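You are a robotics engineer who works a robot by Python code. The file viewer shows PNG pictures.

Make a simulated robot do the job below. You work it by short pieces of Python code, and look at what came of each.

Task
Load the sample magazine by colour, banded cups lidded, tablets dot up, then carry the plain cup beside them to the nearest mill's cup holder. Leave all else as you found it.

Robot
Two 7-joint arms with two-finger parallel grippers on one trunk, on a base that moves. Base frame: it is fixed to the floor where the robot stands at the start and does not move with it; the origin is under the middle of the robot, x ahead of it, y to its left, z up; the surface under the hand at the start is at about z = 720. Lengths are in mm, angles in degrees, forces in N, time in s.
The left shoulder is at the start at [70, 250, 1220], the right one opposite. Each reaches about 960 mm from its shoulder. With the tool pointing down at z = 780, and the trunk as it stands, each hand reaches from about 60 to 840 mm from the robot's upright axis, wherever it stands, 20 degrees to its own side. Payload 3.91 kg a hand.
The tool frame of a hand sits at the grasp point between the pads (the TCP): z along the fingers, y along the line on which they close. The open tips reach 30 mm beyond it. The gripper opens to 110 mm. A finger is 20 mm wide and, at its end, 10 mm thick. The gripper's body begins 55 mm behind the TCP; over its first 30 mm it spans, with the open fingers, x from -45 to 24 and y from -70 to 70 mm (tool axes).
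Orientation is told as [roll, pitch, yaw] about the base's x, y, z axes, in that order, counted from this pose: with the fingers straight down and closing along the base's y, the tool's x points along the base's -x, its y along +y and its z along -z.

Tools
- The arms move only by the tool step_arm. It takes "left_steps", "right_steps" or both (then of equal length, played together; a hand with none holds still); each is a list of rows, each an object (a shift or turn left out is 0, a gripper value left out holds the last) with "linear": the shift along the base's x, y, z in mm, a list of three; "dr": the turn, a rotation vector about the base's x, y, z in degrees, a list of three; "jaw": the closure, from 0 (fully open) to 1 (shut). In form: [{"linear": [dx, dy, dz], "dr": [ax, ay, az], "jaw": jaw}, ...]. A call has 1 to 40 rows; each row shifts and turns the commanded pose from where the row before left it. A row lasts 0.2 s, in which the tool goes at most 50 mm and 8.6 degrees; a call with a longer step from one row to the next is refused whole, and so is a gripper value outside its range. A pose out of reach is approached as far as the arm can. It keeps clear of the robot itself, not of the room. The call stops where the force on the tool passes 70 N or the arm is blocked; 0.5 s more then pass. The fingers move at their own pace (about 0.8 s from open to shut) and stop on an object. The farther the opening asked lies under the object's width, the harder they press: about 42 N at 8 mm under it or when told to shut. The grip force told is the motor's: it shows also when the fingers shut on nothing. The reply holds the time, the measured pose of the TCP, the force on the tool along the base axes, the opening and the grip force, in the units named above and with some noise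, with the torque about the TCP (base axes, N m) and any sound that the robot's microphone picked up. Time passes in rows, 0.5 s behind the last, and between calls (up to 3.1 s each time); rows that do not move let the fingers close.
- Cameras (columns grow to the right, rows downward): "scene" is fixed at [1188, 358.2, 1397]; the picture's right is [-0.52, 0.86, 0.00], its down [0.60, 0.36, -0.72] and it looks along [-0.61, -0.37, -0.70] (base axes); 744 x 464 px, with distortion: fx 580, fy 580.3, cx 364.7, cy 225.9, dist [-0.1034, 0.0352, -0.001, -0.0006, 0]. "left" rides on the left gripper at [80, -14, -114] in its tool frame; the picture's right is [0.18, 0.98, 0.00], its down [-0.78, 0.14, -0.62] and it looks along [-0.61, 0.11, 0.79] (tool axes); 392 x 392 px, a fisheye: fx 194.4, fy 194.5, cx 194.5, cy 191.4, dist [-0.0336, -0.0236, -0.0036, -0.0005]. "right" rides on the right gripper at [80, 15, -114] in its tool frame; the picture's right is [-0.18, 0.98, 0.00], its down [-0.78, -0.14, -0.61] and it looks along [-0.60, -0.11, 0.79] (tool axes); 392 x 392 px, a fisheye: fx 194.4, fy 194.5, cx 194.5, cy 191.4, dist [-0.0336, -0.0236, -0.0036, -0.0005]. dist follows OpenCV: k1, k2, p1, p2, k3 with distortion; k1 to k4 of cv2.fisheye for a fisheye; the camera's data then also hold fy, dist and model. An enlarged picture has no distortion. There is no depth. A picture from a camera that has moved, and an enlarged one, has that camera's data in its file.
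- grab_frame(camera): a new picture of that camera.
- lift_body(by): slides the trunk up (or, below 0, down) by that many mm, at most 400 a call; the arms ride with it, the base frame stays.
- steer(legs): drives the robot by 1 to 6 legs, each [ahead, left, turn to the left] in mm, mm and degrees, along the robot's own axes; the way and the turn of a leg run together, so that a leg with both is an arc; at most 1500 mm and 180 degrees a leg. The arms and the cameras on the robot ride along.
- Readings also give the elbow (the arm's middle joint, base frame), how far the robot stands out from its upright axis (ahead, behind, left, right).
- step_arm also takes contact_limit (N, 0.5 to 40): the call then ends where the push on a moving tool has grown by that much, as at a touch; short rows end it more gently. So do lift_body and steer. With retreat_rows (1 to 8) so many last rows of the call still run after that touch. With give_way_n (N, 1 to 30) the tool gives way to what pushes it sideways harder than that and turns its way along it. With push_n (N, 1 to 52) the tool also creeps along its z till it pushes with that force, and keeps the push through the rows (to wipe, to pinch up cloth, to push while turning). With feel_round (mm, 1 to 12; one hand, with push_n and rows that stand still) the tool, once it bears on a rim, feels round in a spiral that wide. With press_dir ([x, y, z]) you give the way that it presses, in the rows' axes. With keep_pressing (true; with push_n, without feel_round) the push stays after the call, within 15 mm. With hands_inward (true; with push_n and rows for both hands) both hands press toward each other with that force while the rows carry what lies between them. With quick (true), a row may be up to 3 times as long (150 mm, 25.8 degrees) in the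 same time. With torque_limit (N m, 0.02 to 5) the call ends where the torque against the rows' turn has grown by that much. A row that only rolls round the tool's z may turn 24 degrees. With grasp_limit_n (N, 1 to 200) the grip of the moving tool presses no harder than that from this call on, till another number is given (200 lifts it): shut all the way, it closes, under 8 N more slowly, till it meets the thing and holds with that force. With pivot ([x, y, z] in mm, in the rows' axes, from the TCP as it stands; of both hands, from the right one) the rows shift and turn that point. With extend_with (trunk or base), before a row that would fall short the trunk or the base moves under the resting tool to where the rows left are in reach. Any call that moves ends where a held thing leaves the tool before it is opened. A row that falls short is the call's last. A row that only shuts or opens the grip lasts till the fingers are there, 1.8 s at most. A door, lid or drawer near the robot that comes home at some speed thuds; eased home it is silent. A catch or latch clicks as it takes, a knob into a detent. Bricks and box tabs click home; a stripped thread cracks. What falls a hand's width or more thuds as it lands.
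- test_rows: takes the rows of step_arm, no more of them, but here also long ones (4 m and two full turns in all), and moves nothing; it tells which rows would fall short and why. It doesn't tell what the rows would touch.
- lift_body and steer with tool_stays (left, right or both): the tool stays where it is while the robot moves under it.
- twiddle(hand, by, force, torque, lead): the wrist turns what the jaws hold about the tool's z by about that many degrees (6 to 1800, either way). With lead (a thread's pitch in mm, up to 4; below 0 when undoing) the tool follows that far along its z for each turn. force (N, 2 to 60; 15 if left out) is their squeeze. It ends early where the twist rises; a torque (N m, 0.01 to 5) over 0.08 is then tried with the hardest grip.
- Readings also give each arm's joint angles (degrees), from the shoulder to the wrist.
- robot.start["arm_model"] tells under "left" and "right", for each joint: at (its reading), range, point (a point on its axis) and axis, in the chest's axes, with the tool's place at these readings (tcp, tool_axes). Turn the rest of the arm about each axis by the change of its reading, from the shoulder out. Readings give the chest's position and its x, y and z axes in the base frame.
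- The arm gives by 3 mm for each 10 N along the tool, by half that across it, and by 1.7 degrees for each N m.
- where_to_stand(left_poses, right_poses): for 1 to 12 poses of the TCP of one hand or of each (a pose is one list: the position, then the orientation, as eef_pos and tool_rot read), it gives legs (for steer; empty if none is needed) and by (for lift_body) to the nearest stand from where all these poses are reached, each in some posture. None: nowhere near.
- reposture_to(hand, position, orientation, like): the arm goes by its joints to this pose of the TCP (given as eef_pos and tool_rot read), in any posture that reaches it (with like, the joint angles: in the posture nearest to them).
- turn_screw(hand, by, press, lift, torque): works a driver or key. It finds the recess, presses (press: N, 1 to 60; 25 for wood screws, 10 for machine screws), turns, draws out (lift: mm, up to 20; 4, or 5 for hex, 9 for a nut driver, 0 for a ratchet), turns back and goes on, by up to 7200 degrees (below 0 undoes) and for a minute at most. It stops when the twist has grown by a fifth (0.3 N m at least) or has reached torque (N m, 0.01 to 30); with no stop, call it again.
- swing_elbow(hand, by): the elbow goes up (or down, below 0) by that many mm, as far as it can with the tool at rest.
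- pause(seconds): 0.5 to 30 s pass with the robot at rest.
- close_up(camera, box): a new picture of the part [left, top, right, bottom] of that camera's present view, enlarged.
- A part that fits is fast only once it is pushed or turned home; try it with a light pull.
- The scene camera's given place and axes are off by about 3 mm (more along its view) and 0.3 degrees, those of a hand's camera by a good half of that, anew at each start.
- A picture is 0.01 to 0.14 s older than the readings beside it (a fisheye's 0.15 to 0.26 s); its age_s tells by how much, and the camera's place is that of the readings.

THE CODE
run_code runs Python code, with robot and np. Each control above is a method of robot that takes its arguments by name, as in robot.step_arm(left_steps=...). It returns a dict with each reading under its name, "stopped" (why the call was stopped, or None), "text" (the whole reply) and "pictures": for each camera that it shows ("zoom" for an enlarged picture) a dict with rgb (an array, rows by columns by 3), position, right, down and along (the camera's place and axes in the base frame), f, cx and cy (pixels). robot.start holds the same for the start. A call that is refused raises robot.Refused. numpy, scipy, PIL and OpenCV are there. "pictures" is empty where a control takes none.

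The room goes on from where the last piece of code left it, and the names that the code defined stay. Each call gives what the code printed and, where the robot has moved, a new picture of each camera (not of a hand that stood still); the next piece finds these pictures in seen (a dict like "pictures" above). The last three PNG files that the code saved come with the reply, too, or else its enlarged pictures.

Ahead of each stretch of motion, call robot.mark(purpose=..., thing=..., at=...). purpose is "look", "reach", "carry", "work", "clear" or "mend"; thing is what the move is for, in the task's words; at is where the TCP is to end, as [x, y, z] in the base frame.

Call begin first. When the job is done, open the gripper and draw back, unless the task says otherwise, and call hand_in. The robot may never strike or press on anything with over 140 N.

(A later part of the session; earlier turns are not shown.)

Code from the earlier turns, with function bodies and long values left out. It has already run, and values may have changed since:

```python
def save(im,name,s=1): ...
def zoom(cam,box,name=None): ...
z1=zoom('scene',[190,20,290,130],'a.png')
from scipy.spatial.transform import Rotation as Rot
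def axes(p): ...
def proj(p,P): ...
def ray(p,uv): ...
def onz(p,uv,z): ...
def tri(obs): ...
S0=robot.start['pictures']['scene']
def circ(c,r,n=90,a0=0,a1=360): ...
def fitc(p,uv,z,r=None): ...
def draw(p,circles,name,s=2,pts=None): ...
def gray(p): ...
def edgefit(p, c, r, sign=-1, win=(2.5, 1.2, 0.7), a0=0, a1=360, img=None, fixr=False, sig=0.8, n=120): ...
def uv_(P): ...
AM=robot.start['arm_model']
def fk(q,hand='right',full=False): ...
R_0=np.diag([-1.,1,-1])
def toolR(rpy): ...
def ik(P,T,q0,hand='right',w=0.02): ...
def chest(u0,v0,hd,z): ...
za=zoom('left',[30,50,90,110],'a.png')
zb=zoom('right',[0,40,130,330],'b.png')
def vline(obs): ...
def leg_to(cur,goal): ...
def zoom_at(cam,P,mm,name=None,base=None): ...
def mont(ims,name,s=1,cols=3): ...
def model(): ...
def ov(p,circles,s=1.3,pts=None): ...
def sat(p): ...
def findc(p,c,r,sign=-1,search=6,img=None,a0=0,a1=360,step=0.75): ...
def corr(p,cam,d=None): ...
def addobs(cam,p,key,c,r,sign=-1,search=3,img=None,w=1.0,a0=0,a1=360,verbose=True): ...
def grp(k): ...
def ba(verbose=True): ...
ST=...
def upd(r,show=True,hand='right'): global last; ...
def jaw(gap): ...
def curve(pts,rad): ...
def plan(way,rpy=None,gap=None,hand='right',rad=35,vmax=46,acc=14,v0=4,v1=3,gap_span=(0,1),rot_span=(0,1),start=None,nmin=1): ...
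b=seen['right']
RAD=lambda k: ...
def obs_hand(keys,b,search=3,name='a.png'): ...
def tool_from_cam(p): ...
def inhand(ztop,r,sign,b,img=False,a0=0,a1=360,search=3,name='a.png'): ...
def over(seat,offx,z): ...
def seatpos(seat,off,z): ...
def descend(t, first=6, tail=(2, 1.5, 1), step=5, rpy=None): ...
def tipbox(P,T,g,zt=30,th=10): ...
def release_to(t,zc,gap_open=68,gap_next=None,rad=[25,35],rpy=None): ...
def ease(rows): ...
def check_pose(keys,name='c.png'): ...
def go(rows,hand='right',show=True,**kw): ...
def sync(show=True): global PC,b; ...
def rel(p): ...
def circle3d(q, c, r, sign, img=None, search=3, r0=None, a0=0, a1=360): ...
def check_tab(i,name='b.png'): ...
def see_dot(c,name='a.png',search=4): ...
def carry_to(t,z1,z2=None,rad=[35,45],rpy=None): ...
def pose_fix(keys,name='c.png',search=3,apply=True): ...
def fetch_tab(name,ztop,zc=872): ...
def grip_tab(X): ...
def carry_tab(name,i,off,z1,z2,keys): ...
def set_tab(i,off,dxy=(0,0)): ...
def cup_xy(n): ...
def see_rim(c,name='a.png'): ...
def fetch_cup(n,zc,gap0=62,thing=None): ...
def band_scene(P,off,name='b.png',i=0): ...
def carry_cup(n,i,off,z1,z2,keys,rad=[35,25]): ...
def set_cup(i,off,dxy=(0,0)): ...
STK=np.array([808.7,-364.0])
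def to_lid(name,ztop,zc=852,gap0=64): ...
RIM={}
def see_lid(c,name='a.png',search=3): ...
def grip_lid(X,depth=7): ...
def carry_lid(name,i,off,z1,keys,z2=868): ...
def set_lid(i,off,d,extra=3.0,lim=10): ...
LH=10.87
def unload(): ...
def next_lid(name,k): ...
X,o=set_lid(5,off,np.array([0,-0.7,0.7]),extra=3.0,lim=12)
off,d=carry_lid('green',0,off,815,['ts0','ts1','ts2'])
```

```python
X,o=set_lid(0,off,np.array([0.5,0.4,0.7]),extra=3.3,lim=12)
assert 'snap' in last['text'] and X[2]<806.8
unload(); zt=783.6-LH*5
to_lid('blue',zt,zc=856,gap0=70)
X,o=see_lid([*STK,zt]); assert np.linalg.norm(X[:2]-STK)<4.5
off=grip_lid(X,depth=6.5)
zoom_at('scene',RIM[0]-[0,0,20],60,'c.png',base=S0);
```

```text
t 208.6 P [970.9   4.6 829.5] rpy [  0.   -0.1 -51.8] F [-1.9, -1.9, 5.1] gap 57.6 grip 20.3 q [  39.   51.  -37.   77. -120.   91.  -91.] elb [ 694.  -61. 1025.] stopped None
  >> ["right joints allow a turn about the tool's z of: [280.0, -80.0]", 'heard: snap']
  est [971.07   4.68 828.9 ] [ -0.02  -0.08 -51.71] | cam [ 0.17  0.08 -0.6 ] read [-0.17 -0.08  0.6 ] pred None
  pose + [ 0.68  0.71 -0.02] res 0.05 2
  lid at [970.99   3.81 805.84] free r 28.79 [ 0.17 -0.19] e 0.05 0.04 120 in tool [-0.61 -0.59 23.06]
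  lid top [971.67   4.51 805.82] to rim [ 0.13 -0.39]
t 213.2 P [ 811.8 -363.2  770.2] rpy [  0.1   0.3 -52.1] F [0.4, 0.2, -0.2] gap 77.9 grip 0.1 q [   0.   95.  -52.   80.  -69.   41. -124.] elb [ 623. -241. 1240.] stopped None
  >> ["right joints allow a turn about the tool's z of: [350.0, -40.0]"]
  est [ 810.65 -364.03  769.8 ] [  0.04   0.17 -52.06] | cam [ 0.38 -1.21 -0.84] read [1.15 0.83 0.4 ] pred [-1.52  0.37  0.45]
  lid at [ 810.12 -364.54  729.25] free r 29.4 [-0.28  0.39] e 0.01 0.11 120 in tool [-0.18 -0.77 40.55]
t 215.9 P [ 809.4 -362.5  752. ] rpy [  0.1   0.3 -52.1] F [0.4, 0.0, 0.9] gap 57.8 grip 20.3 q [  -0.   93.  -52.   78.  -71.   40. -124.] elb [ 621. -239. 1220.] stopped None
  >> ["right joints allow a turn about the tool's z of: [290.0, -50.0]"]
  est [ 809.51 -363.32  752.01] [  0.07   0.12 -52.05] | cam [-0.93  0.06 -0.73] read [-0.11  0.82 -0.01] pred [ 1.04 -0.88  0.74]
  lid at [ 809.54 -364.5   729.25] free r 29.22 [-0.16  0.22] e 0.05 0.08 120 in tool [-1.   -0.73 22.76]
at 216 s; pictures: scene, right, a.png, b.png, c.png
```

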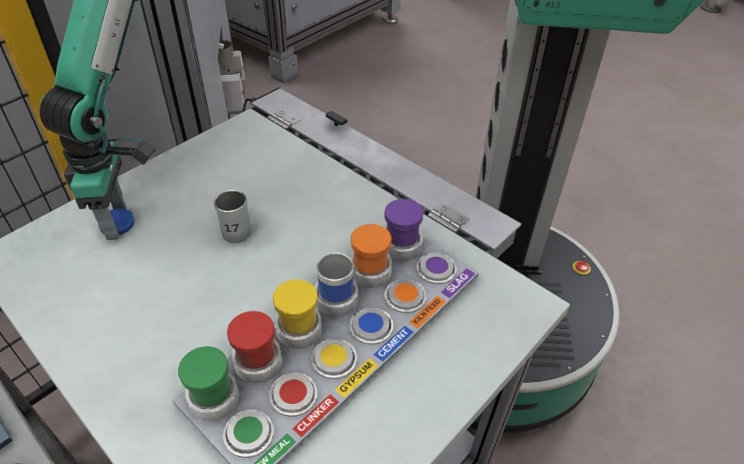

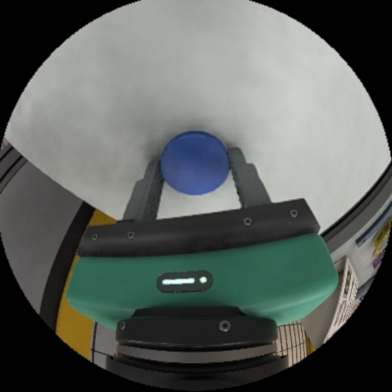

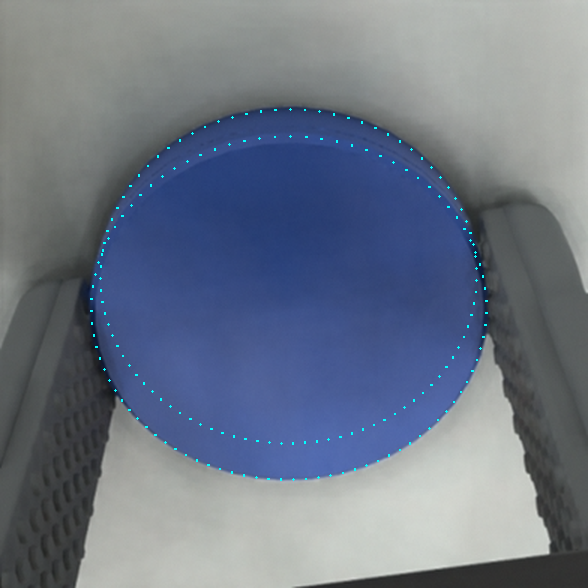

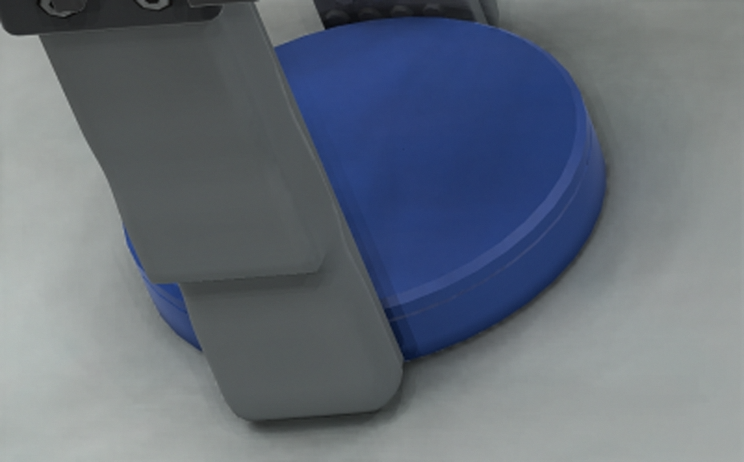

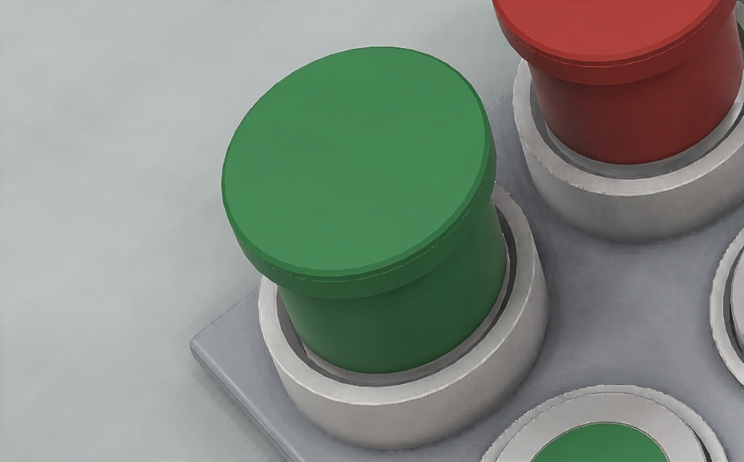

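```python
off=off+[0.4,0,-0.6]
off,d=carry_lid('blue',3,off,832,['ts3','ts4','ts2'])
```

```text
t 219.6 P [755.   50.2 840.6] rpy [  0.    0.3 -52.1] F [0.0, 0.3, -0.7] gap 57.7 grip 20.0 q [  16.   60.  -31.  119. -122.   94.  -62.] elb [ 635. -153. 1019.] stopped None
  >> ["right joints allow a turn about the tool's z of: [250.0, -110.0]"]
  est [754.55  49.67 841.24] [  0.03   0.13 -52.06] | cam [-0.15 -0.08 -0.08] read [ 0.45  0.53 -0.64] pred [-0.29 -0.45  0.72]
  pose + [0.77 0.18 0.95] res 0.07 3
  lid at [754.2   49.05 819.08] free r 28.97 [ 0.02 -0.03] e 0.05 0.03 120 in tool [-0.32 -0.67 22.16]
  to rim [-0.15 -0.75]
at 220 s; pictures: scene, right, c.png, a.png, b.png
```

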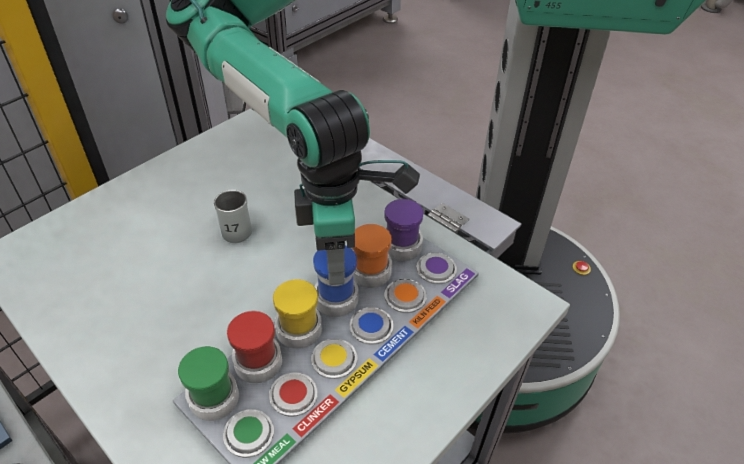

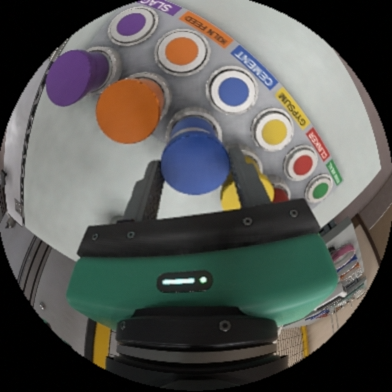

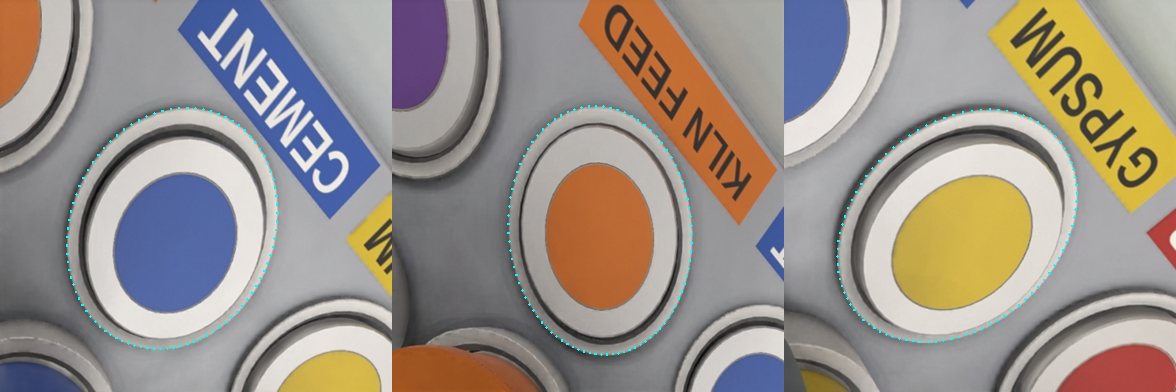

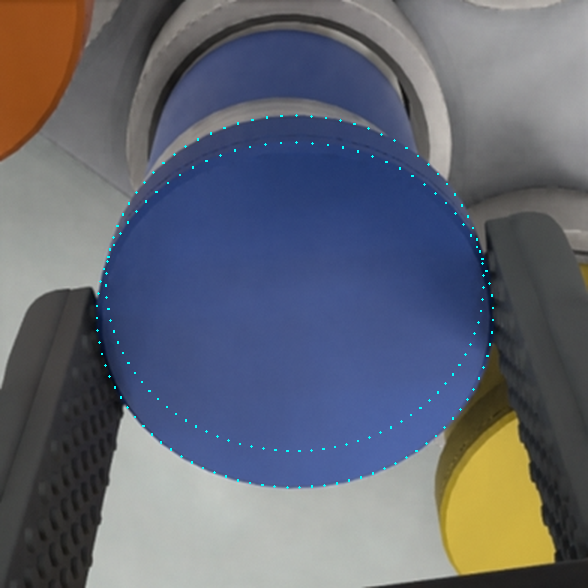

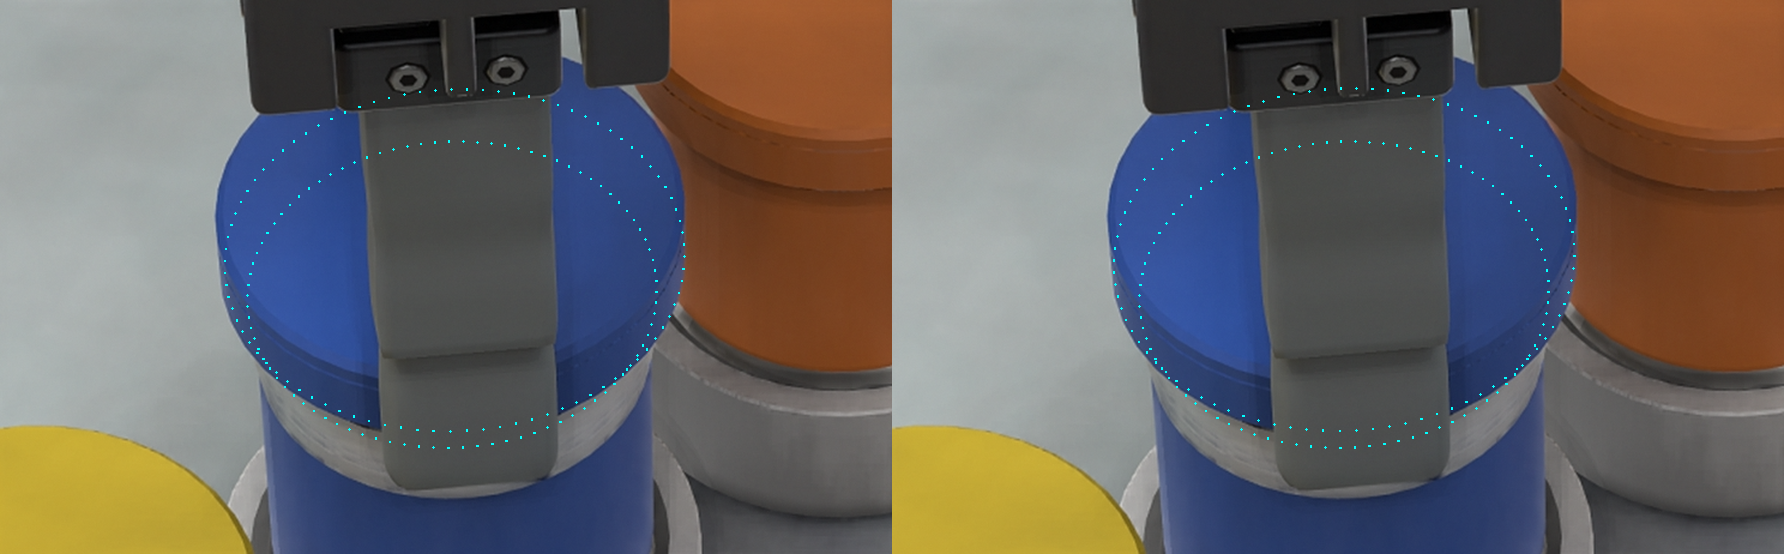

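```python
X,o=set_lid(3,off,np.array([0.8,0.1,0.9]),extra=3.2,lim=12)
zh=zoom('scene',[205,25,265,120]); save(zh['rgb'],'a.png',2)
lf=robot.grab_frame(camera='left')['pictures']['left']; save(lf['rgb'],'c.png',2.5)
save(b['rgb'],'b.png',2.5)
```

```text
t 221.6 P [753.9  50.9 827. ] rpy [  0.3  -0.4 -52.1] F [0.4, 0.1, 10.5] gap 57.7 grip 20.0 q [  15.   59.  -32.  118. -123.   92.  -62.] elb [ 632. -157. 1016.] stopped None
  >> ["right joints allow a turn about the tool's z of: [250.0, -110.0]", 'heard: snap']
  est [753.6   49.62 825.32] [  0.11  -0.14 -52.01] | cam [-0.28 -0.52  0.68] read [0.3  1.28 1.68] pred [-0.02 -0.76 -2.36]
  pose + [ 0.29 -0.82  2.3 ] res 0.11 3
  lid at [753.27  48.96 803.16] free r 28.95 [ 0.04 -0.05] e 0.05 0.04 120 in tool [-0.27 -0.71 22.16]
  lid top [753.56  48.14 805.46] to rim [0.49 0.16]
at 222 s; pictures: scene, right, a.png, c.png, b.png
```

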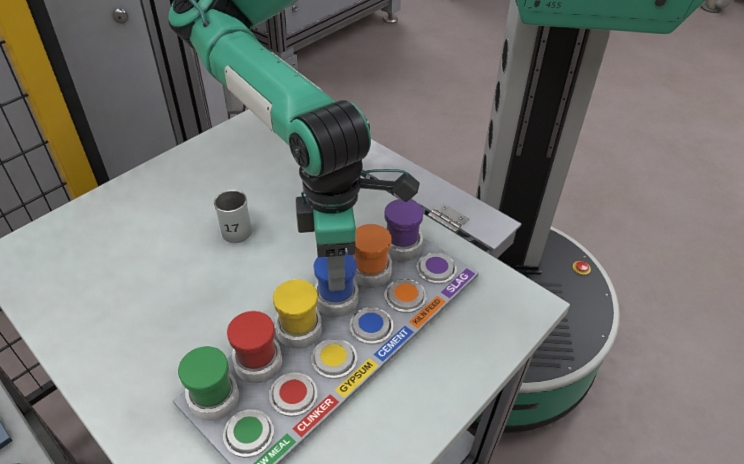

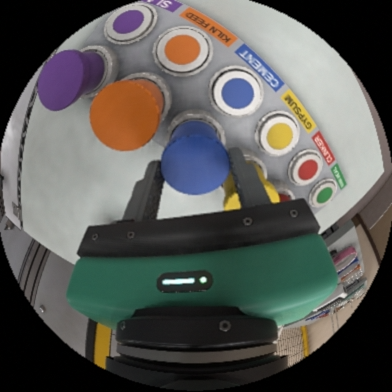

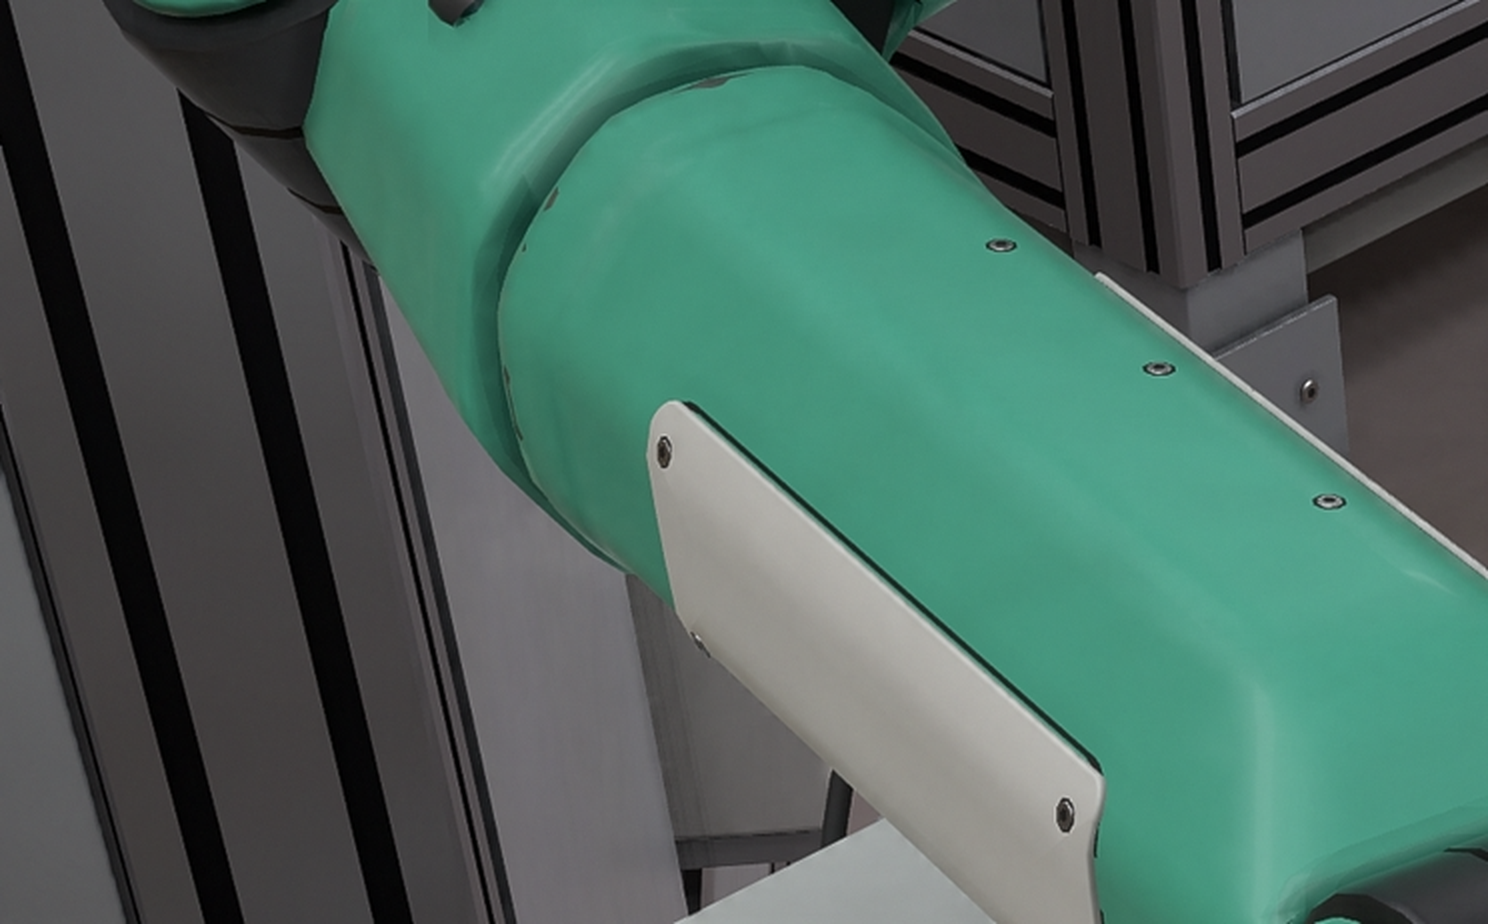

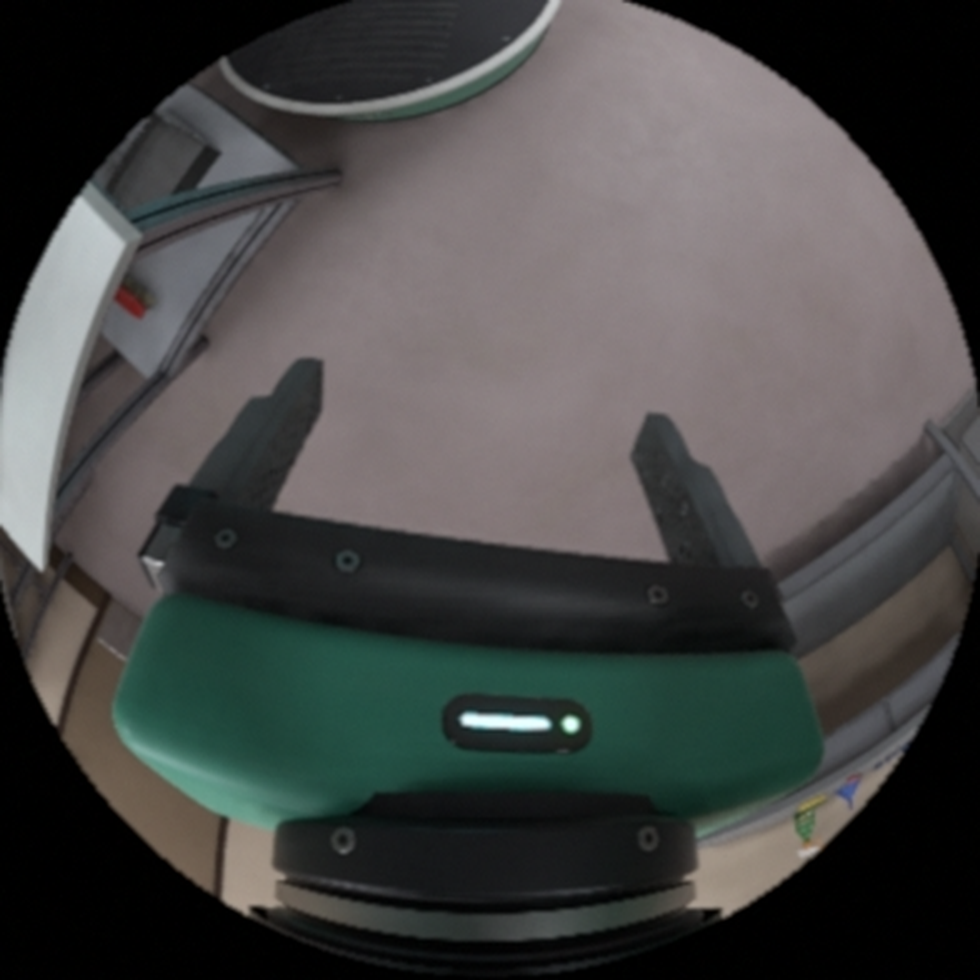

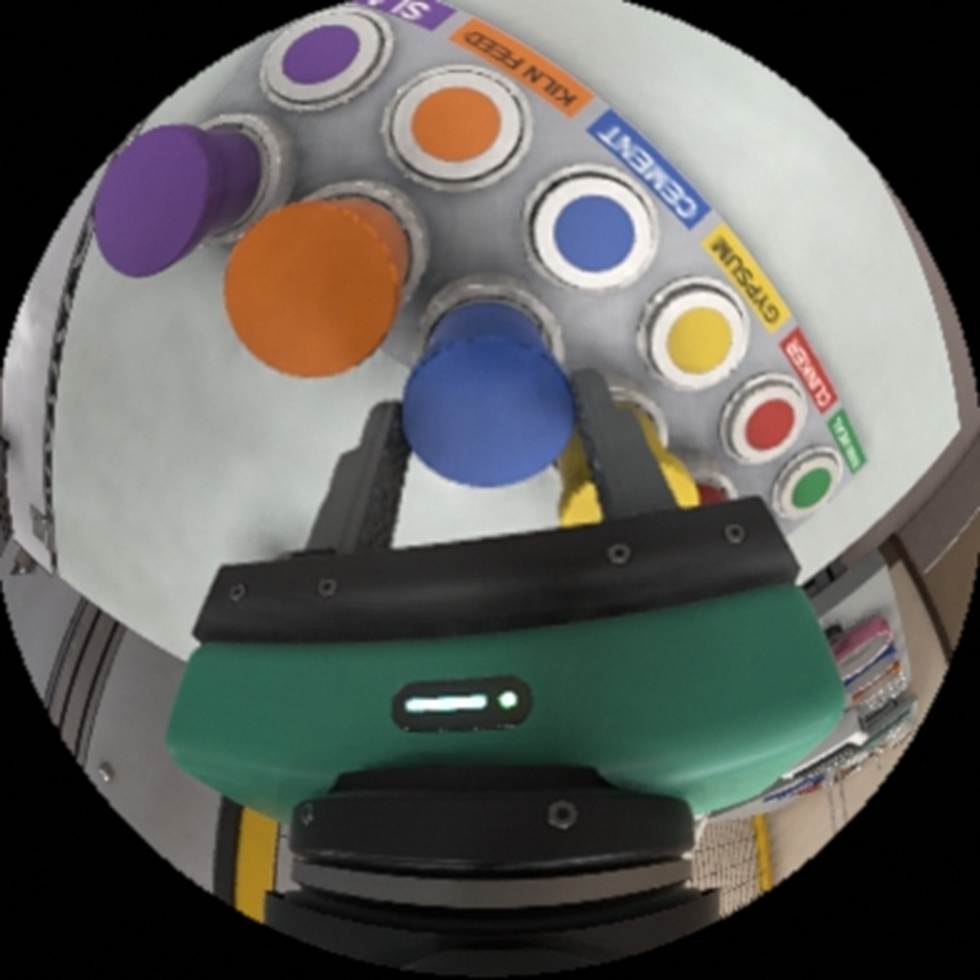

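```python
save(z1['rgb'][40:420,230:450],'a.png',3)
zq=zoom('right',[0,205,40,260]); save(zq['rgb'],'b.png',2)
print(zq['f'],zq['cx'],zq['cy'])
save(zb['rgb'][0:200,0:160],'c.png',5)
```

```text
191.3 410.0 -18.4
at 222 s; pictures: a.png, b.png, c.png
```

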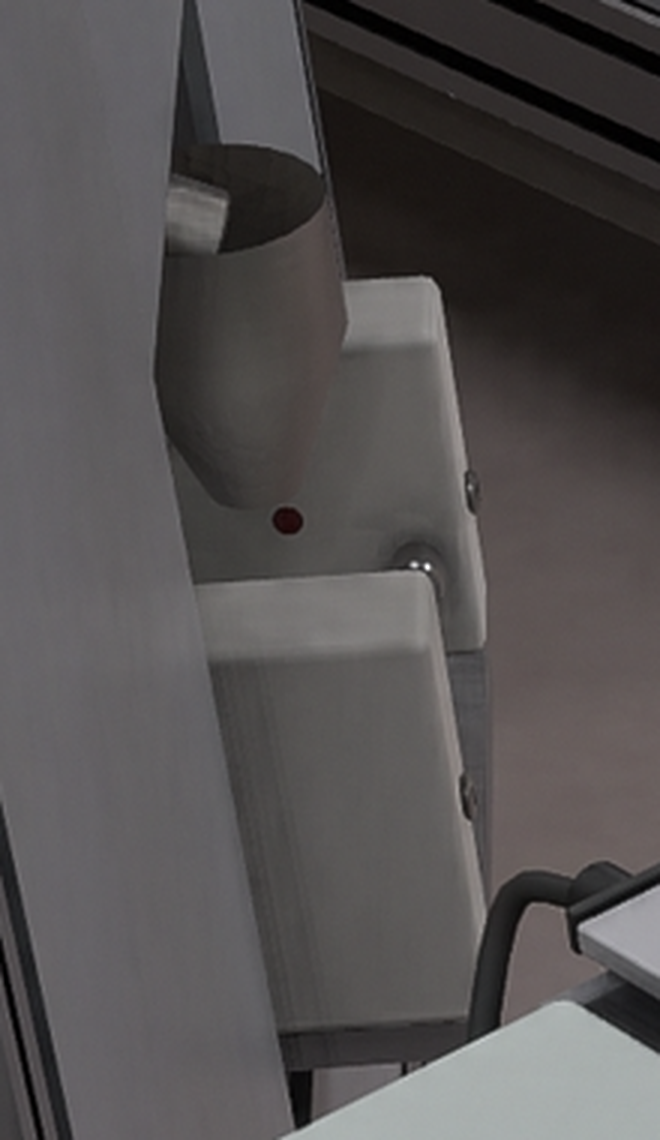

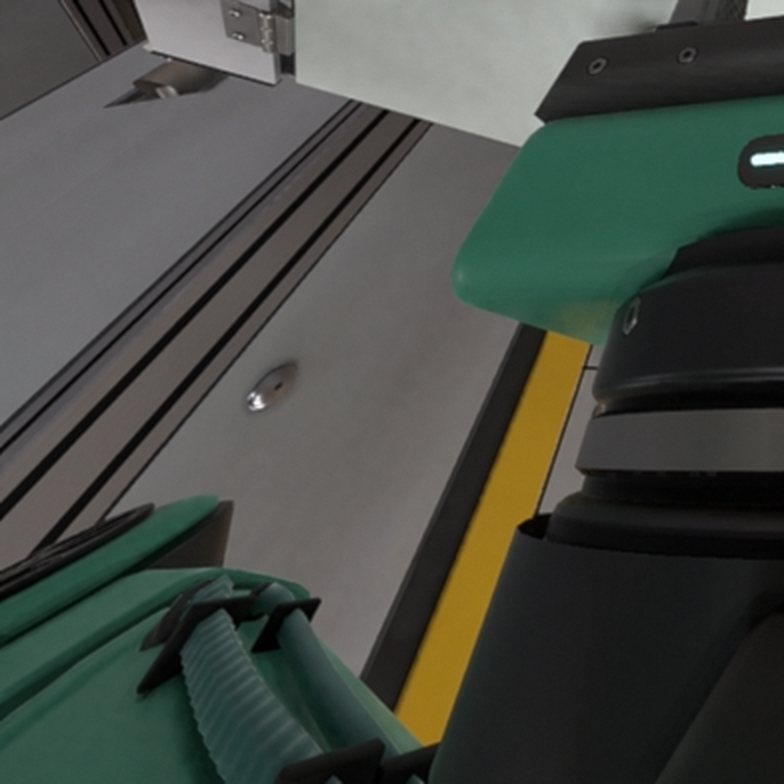

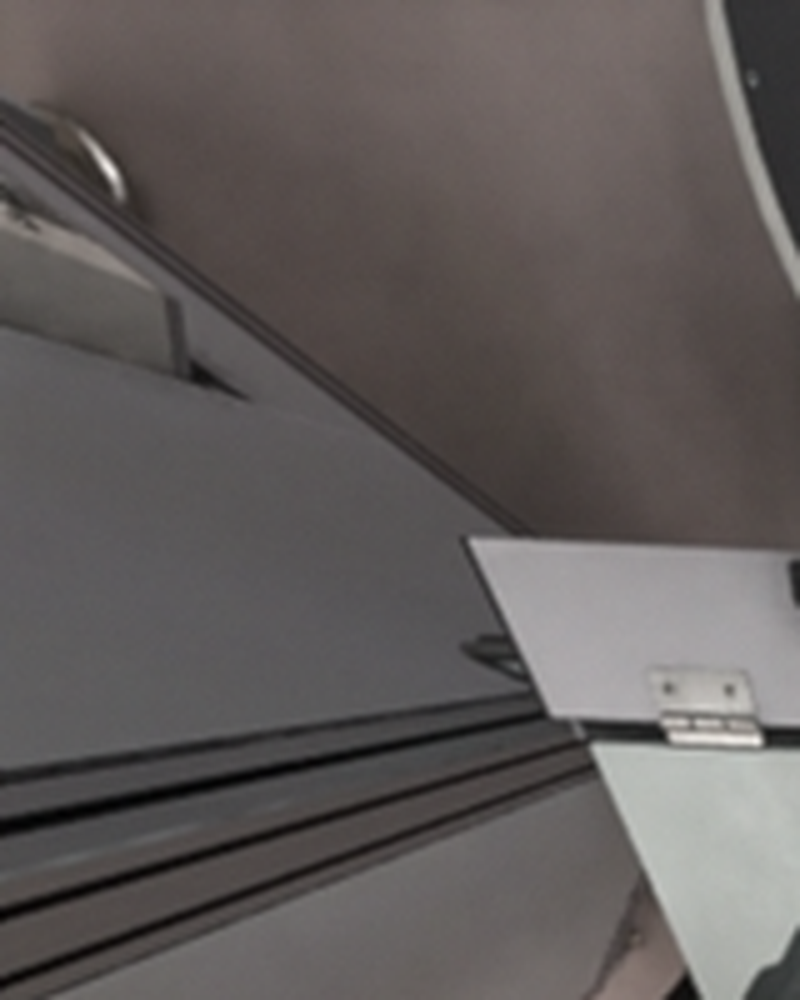

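```python
e=onz(za,[(0/2,205/2),(310/2,512/2)],150); dF=e[0]-e[1]; dF/=np.linalg.norm(dF); print('front edge dir',dF,np.degrees(np.arctan2(dF[1],dF[0])))
e=onz(za,[(0/2,152/2),(330/2,515/2)],150); d2=e[0]-e[1]; print(np.degrees(np.arctan2(d2[1],d2[0])))
foot=onz(za,(516/2,581/2),0)[0]; print('foot',foot, onz(za,(440/2,497/2),0))
nM=np.array([dF[1],-dF[0],0]); print('normal',nM)
q1=corr(z1,'scene'); print(q1['f'])
def P1(x,y): return (230+x/3,40+y/3)
print('near block bottom front',tri([(q1,P1(478,1020)),(zb,(165/5,293/5))]))
print('plate bottom corner at wall',tri([(q1,P1(288,1068)),(zb,(192/5,378/5))]))
print('block bottom at wall',tri([(q1,P1(280,1030)),(zb,(170/5,372/5))]))
zq2=corr(zq,'right')
print('recess top far corner',tri([(q1,P1(188,-15)),(zq2,(104/2,107/2))]))
print('funnel top',tri([(q1,P1(245,198)),(zq2,(157/2,88/2))]))
zq3=zoom('right',[2,218,18,234]); save(zq3['rgb'],'b.png',2); print(zq3['f'])
```

```text
front edge dir [-0.78 -0.63  0.  ] -141.16125329477907
-146.9239164825091
foot [ 404.13 -552.11    0.  ] [[ 327.24 -617.06    0.  ]]
normal [-0.63  0.78  0.  ]
2355.6
near block bottom front (array([  63.72, -767.37,  394.4 ]), [1.9524524455371077, 0.43093270454158794])
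plate bottom corner at wall (array([ 101.86, -800.13,  391.34]), [0.49433443851423103, 0.10507133168125618])
block bottom at wall (array([ 100.96, -802.35,  402.35]), [2.0397781580681507, 0.4549948810155517])
recess top far corner (array([ -44.93, -916.5 ,  592.99]), [2.816552482955462, 1.3834111935649345])
funnel top (array([  24.14, -843.15,  580.84]), [2.9445101297790224, 1.3524652833966333])
777.8
at 222 s; pictures: b.png
```

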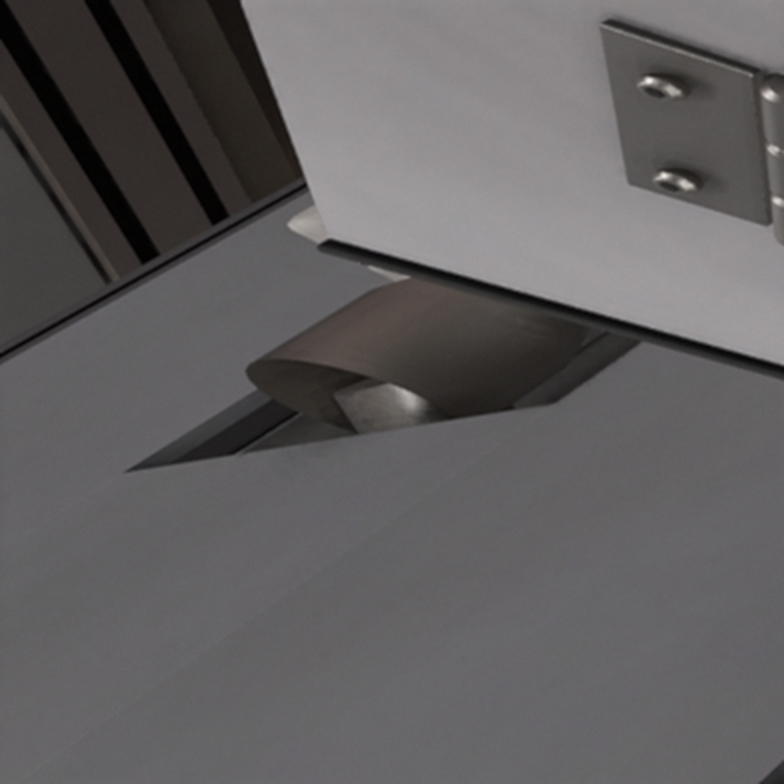

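```python
dF=np.array([-0.773,-0.635,0]);dF/=np.linalg.norm(dF); nM=np.array([dF[1],-dF[0],0]); F0=np.array([404,-552,0.])
def an(P): P=np.atleast_2d(P)-F0; return np.stack([P@dF,P@nM,P[:,2]],1)
def on_a(p,uv,a):
    d=ray(p,uv)[0];o=p['position']; return o+d*((a-(o-F0)@dF)/(d@dF))
a0=an([63.7,-767.4,394])[0,0]; print(a0)
print('near outer: bottom',an(on_a(q1,P1(490,1020),a0)),'top',an(on_a(q1,P1(440,655),a0)),'top at wall',an(on_a(q1,P1(210,662),a0)))
zt=on_a(q1,P1(440,655),a0)[2]
for n_,uv in dict(near_inner=(432,572),far_inner=(445,345),far_outer=(436,277)).items(): print(n_,an(onz(q1,P1(*uv),zt)))
af=an(onz(q1,P1(445,345),zt))[0,0]; ani=an(onz(q1,P1(432,572),zt))[0,0]; am=(af+ani)/2
print('ball',an(on_a(q1,P1(420,568),af)),'red dot',an(on_a(q1,P1(288,520),af)),'far bottom',an(on_a(q1,P1(487,650),af)))
for n_,uv in dict(ftop=(240,198),ftopR=(326,190),fwide=(347,330),fwideL=(155,375),fbotR=(300,495),fbotL=(212,490),fbot=(255,490)).items(): print(n_,an(on_a(q1,P1(*uv),am)))
print(am,F0+dF*am)
```

```text
399.68024893852436
near outer: bottom [[399.68  51.6  395.33]] top [[399.68  53.98 499.76]] top at wall [[399.68  -1.2  502.01]]
near_inner [[440.38  51.46 499.76]]
far_inner [[557.68  53.14 499.76]]
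far_outer [[595.44  50.29 499.76]]
ball [[557.68  37.44 436.24]] red dot [[557.68   5.28 452.73]] far bottom [[557.68  51.57 410.62]]
ftop [[499.03  14.18 572.49]]
ftopR [[499.03  35.29 573.23]]
fwide [[499.03  34.71 535.73]]
fwideL [[499.03 -14.32 526.8 ]]
fbotR [[499.03  16.09 491.35]]
fbotL [[499.03  -5.57 494.31]]
fbot [[499.03   5.11 493.55]]
499.02581079518467 [  18.4  -868.76    0.  ]
at 222 s; pictures: none, as the robot has not moved
```

```python
def sideR(phi,beta):
    p,b_=np.radians([phi,beta]); z=np.array([np.cos(p)*np.cos(b_),np.sin(p)*np.cos(b_),-np.sin(b_)]); x=np.array([np.cos(p)*np.sin(b_),np.sin(p)*np.sin(b_),np.cos(b_)])
    return np.stack([x,np.cross(z,x),z],1)
def rpy_of(T): return Rot.from_matrix(T@R_0.T).as_euler('xyz',degrees=True)
CH=np.array(last['chest position']); CR=np.array(last['chest axes']).T; qn=np.array(last['right_joint angles']); print(CH,qn)
PL=np.r_[cup_xy('plain'),718.4+45]
def sim(poses,q,CH=CH,CR=CR,every=2):
    out=[]
    for k,(P,T) in enumerate(poses):
        q,e=ik(CR.T@(P-CH),CR.T@T,q,w=0.3); pts=fk(q,full=True)[2]@CR.T+CH; out.append(q)
        if k%every==0 or k==len(poses)-1: print(k,np.round(P),np.round(q),round(e,1),'elb',np.round(uv_(pts[3])[0]),'wrist',np.round(uv_(pts[5])[0]))
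    return out
def rows_to_poses(rows,P,T):
    out=[]
    for r_ in rows:
        P=P+r_.get('linear',[0,0,0]); T=Rot.from_rotvec(np.radians(r_.get('dr',[0,0,0]))).as_matrix()@T; out.append((P,T))
    return out
for phi in (-26,-10,-42):
    T=sideR(phi,20); G=PL-15*T[:,2]; pre=G-70*T[:,2]+[0,0,5]
    P=ST['right']['P']
    rows=plan([[P[0],P[1],885],[pre[0]+20,pre[1]+30,900],pre],T,rad=[30,60],rot_span=(0.12,0.9))
    print(phi,len(rows),robot.test_rows(right_steps=rows)['text'])
    sim(rows_to_poses(rows,P,toolR(ST['right']['rpy']))+[(G,T)],qn,every=3)
```

```text
[ 203.   184.8 1217.6] [  14.7   59.2  -31.8  118.1 -123.2   92.   -61.7]
-26 25 right hand would fall short: row 19, 20, 21, 22, 23 (row 19: the arm would meet the robot's body; short by 15.0 mm and 8.0 degrees; another posture of the arm reaches the last pose; with extend_with the robot looks for a place from which the rows are in reach)
0 [754.  50. 828.] [  15.   59.  -32.  118. -123.   92.  -62.] 0.0 elb [ 632. -153. 1015.] wrist [ 726.  205. 1018.]
3 [754.  50. 849.] [  13.   61.  -29.  121. -122.   89.  -55.] 0.3 elb [ 629. -167. 1027.] wrist [ 718.  192. 1038.]
6 [746.  36. 884.] [  -3.   68.  -15.  130. -128.   75.  -32.] 0.7 elb [ 604. -217. 1066.] wrist [ 682.  145. 1064.]
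9 [720. -10. 891.] [ -36.   57.   16.  139. -143.   67.  -19.] 0.6 elb [ 490. -268. 1035.] wrist [ 628.   76. 1051.]
12 [694. -58. 895.] [ -47.   35.   26.  143. -157.   59.  -14.] 0.4 elb [ 338. -258.  985.] wrist [ 572.   25. 1030.]
15 [ 668. -103.  883.] [ -48.   10.   31.  143. -164.   46.  -14.] 0.7 elb [ 195. -167.  942.] wrist [524.  -5. 991.]
18 [ 653. -127.  841.] [ -38.  -16.   38.  136. -164.   32.  -21.] 0.6 elb [125.   6. 905.] wrist [495.   4. 925.]
21 [ 647. -136.  810.] [ -33.  -23.   42.  128. -164.   20.   -9.] 34.5 elb [126.  61. 898.] wrist [491.   2. 874.]
24 [ 645. -139.  797.] [ -33.  -23.   43.  126. -164.   17.   -7.] 41.7 elb [128.  62. 896.] wrist [491.  -1. 857.]
25 [ 704. -168.  769.] [ -18.  -23.   51.  118. -164.   19.  -16.] 16.4 elb [197. 114. 858.] wrist [551.   9. 830.]
-10 23 right hand would fall short: row 21 (row 21: the arm would meet the robot's body; short by 8.0 mm and 6.0 degrees; another posture of the arm reaches the last pose; with extend_with the robot looks for a place from which the rows are in reach)
0 [754.  50. 829.] [  15.   59.  -32.  118. -123.   92.  -62.] 0.0 elb [ 632. -153. 1015.] wrist [ 726.  205. 1019.]
3 [754.  50. 855.] [  12.   62.  -27.  122. -121.   88.  -53.] 0.3 elb [ 628. -172. 1031.] wrist [ 718.  187. 1044.]
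6 [738.  21. 887.] [ -14.   71.   -5.  131. -124.   69.  -32.] 1.5 elb [ 590. -238. 1086.] wrist [ 682.  120. 1065.]
9 [709. -33. 892.] [ -43.   49.   26.  138. -135.   63.  -30.] 0.4 elb [ 430. -275. 1019.] wrist [ 627.   37. 1049.]
12 [680. -88. 896.] [ -52.   27.   37.  141. -139.   51.  -29.] 0.3 elb [ 278. -248.  988.] wrist [ 571.  -25. 1026.]
15 [ 654. -135.  870.] [ -53.    7.   39.  138. -140.   36.  -29.] 0.2 elb [ 167. -171.  965.] wrist [520. -60. 971.]
18 [ 643. -153.  824.] [ -45.  -10.   39.  131. -142.   23.  -27.] 0.2 elb [120. -57. 928.] wrist [489. -46. 900.]
21 [ 638. -160.  800.] [ -40.  -18.   41.  127. -143.   17.  -25.] 0.1 elb [114.   7. 913.] wrist [479. -30. 865.]
23 [ 703. -172.  769.] [ -30.  -13.   43.  118. -146.   19.  -24.] 0.4 elb [178.  12. 869.] wrist [544. -28. 834.]
-42 27 right hand would fall short: row 14, 15, 16, 17, 18, 19, 20, 21, 22, 23, 24, 25 (row 14: joint 4, 5 at its end (1 is at the shoulder); short by 14.0 mm and 8.0 degrees; another posture of the arm reaches the last pose; with extend_with the robot looks for a place from which the rows are in reach)
0 [754.  50. 828.] [  15.   59.  -32.  118. -123.   92.  -62.] 0.0 elb [ 632. -153. 1014.] wrist [ 726.  205. 1018.]
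3 [754.  50. 844.] [  14.   61.  -30.  120. -123.   90.  -56.] 0.2 elb [ 631. -164. 1024.] wrist [ 719.  196. 1034.]
6 [751.  45. 875.] [   2.   65.  -20.  129. -131.   80.  -33.] 0.4 elb [ 609. -201. 1045.] wrist [ 683.  162. 1057.]
9 [731.   8. 889.] [ -25.   64.    2.  138. -147.   71.  -11.] 0.9 elb [ 546. -251. 1053.] wrist [ 631.  110. 1053.]
12 [708. -34. 894.] [ -38.   39.   18.  143. -164.   70.  -10.] 5.3 elb [ 387. -241.  963.] wrist [ 582.   66. 1035.]
15 [686. -75. 889.] [ -21.  -20.   43.  144. -164.   64.  -56.] 4.8 elb [196.  90. 856.] wrist [535.  42. 999.]
18 [ 669. -103.  856.] [ -28.  -23.   43.  138. -164.   41.  -36.] 26.7 elb [149.  79. 882.] wrist [510.  24. 943.]
21 [ 662. -114.  822.] [ -29.  -23.   45.  130. -164.   25.  -18.] 75.2 elb [146.  76. 884.] wrist [510.   6. 888.]
24 [ 658. -119.  803.] [ -26.  -23.   49.  123. -164.   19.   -5.] 116.6 elb [161.  86. 875.] wrist [519.  -7. 854.]
27 [ 706. -165.  769.] [ -10.  -23.   59.  113. -164.   16.  -16.] 79.5 elb [236. 143. 847.] wrist [575.  -2. 812.]
at 222 s; pictures: scene
```

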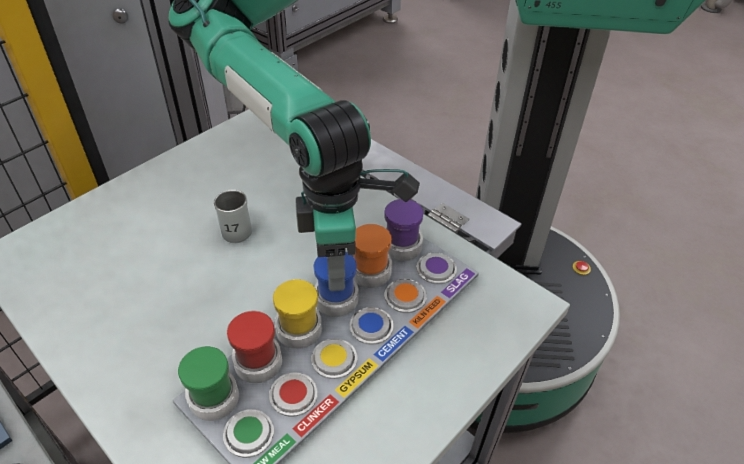

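```python
rng=np.random.default_rng(0)
lo,hi=np.array(AM['right']['range']).T
def allsol(P,T,CH,CR,n=60):
    S=[]
    for i in range(n):
        q,e=ik(CR.T@(P-CH),CR.T@T,rng.uniform(lo*0.8+hi*.2,hi*0.8+lo*.2),w=0.05)
        if e<0.5 and all(np.abs(q-s).max()>18 for s in S): S.append(q)
    return S
def show(S,CH,CR,ref):
    for q in sorted(S,key=lambda q:np.abs(q-ref).max())[:7]:
        pts=fk(q,full=True)[2]@CR.T+CH; print('   ',np.round(q),'maxd',round(np.abs(q-ref).max()),'margin',round(np.minimum(q-lo,hi-q).min()),'elb',np.round(uv_(pts[3])[0]))
for phi in (-12,10):
    T=sideR(phi,20); print('here',phi); show(allsol(PL-15*T[:,2],T,CH,CR,40),CH,CR,qn)
for st in [(-30,0,10),(0,30,15)]:
    o=np.array([st[0],st[1],1218.]); Rc=Rot.from_euler('z',st[2],degrees=True).as_matrix()
    for phi in (-12,10):
        T=sideR(phi,20); print(st,phi); show(allsol(PL-15*T[:,2],T,o,Rc,30),o,Rc,qn)
```

```text
here -12
    [ -31.  -12.   41.  118. -157.   18.  -12.] maxd 74 margin 7 elb [177.   6. 871.]
    [ -25.  -17.   48.  118. -141.   22.  -33.] maxd 80 margin 6 elb [183.  56. 862.]
    [ -42.    6.   26.  118.  -35.  -21. -119.] maxd 113 margin 24 elb [ 198. -128.  911.]
    [-51.  34.   9. 118. -55. -44. -77.] maxd 136 margin 15 elb [ 311. -261.  994.]
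    [  50.  -17.  132.  118. -136.   83. -106.] maxd 164 margin 6 elb [526. 327. 958.]
    [-41.  71. -27. 118. -47. -77. -48.] maxd 169 margin 25 elb [ 538. -276. 1103.]
    [ 48. -19. 130. 118.  45. -81.  76.] maxd 173 margin 4 elb [511. 328. 951.]
here 10
    [ -26.  -11.   55.  113. -105.   42.  -67.] maxd 87 margin 12 elb [205.  14. 856.]
    [ -49.   16.   28.  113. -111.    4.  -37.] maxd 88 margin 17 elb [ 225. -200.  955.]
    [-42.  83. -37. 113. -65. -68. -32.] maxd 160 margin 24 elb [ 589. -262. 1163.]
    [153.  95. 126. 113. -64. -70. -31.] maxd 162 margin 17 elb [ 601. -253. 1165.]
    [-21.  85. -60. 113. -64. -71. -31.] maxd 163 margin 31 elb [ 605. -251. 1166.]
    [ -1.  86. -81. 113. -63. -73. -30.] maxd 165 margin 31 elb [ 614. -244. 1168.]
    [  29.   85. -112.  113.  -62.  -75.  -29.] maxd 167 margin 31 elb [ 626. -235. 1170.]
(-30, 0, 10) -12
    [  13.   14.  -21.   84.  -42.  -45. -113.] maxd 137 margin 37 elb [ 260. -259.  844.]
    [ 24.  29. -47.  84. -34. -57. -93.] maxd 149 margin 52 elb [ 341. -324.  900.]
    [ 50.  38. -90.  84. -19. -68. -69.] maxd 160 margin 47 elb [ 444. -333. 1008.]
    [  73.   31. -128.   84.   -3.  -73.  -46.] maxd 165 margin 19 elb [ 506. -269. 1107.]
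    [ 10.  -6.   4.  84. 136.  30.  41.] maxd 259 margin 17 elb [ 195. -145.  830.]
    [ 12. -16.  17.  84. 142.  22.  20.] maxd 265 margin 7 elb [178. -77. 846.]
(-30, 0, 10) 10
    [   8.   -0.    8.   86. -164.   26.  -19.] maxd 66 margin 0 elb [ 199. -184.  826.]
    [  11.  -10.   20.   86. -155.   30.  -42.] maxd 70 margin 9 elb [ 189. -117.  835.]
    [ 25.  40. -52.  86. -29. -34. -94.] maxd 126 margin 58 elb [ 353. -385.  937.]
    [ 42.  45. -79.  86. -31. -41. -74.] maxd 133 margin 58 elb [ 412. -390. 1001.]
    [  56.   45. -101.   86.  -30.  -47.  -60.] maxd 139 margin 46 elb [ 453. -374. 1053.]
    [  70.   42. -122.   86.  -27.  -52.  -47.] maxd 144 margin 25 elb [ 487. -340. 1101.]
    [ 81. -22. 143.  86.  11. -64.  36.] maxd 175 margin 1 elb [ 417.   51. 1144.]
(0, 30, 15) -12
    [   2.   14.   -8.   93.  -40.  -42. -120.] maxd 134 margin 37 elb [ 239. -231.  830.]
    [ 13.  38. -40.  93. -34. -59. -91.] maxd 151 margin 51 elb [ 354. -331.  907.]
    [ 31.  47. -68.  93. -27. -68. -75.] maxd 160 margin 47 elb [ 430. -344.  977.]
    [ 49.  49. -94.  93. -19. -73. -62.] maxd 165 margin 42 elb [ 483. -327. 1035.]
    [  70.   44. -125.   93.   -9.  -77.  -46.] maxd 169 margin 22 elb [ 534. -273. 1105.]
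    [  2.   2.   5.  93. 141.  33.  43.] maxd 264 margin 23 elb [ 201. -161.  820.]
    [  7.  29. -26.  93. 142.  53.  78.] maxd 265 margin 22 elb [ 304. -301.  869.]
(0, 30, 15) 10
    [   1.    1.   16.   94. -156.   28.  -25.] maxd 64 margin 8 elb [ 195. -163.  819.]
    [   1.   32.  -16.   94.  -19.  -26. -126.] maxd 118 margin 46 elb [ 282. -336.  876.]
    [   6.   41.  -29.   94.  -29.  -30. -104.] maxd 122 margin 50 elb [ 326. -371.  915.]
    [ 23.  54. -60.  94. -35. -40. -77.] maxd 132 margin 50 elb [ 405. -392.  992.]
    [ 44.  57. -89.  94. -35. -48. -61.] maxd 140 margin 50 elb [ 460. -378. 1050.]
    [  70.   52. -127.   94.  -31.  -57.  -43.] maxd 149 margin 20 elb [ 519. -326. 1120.]
    [ 79. -17. 142.  94.  11. -73.  40.] maxd 174 margin 5 elb [ 454.  101. 1131.]
at 222 s; pictures: none, as the robot has not moved
```

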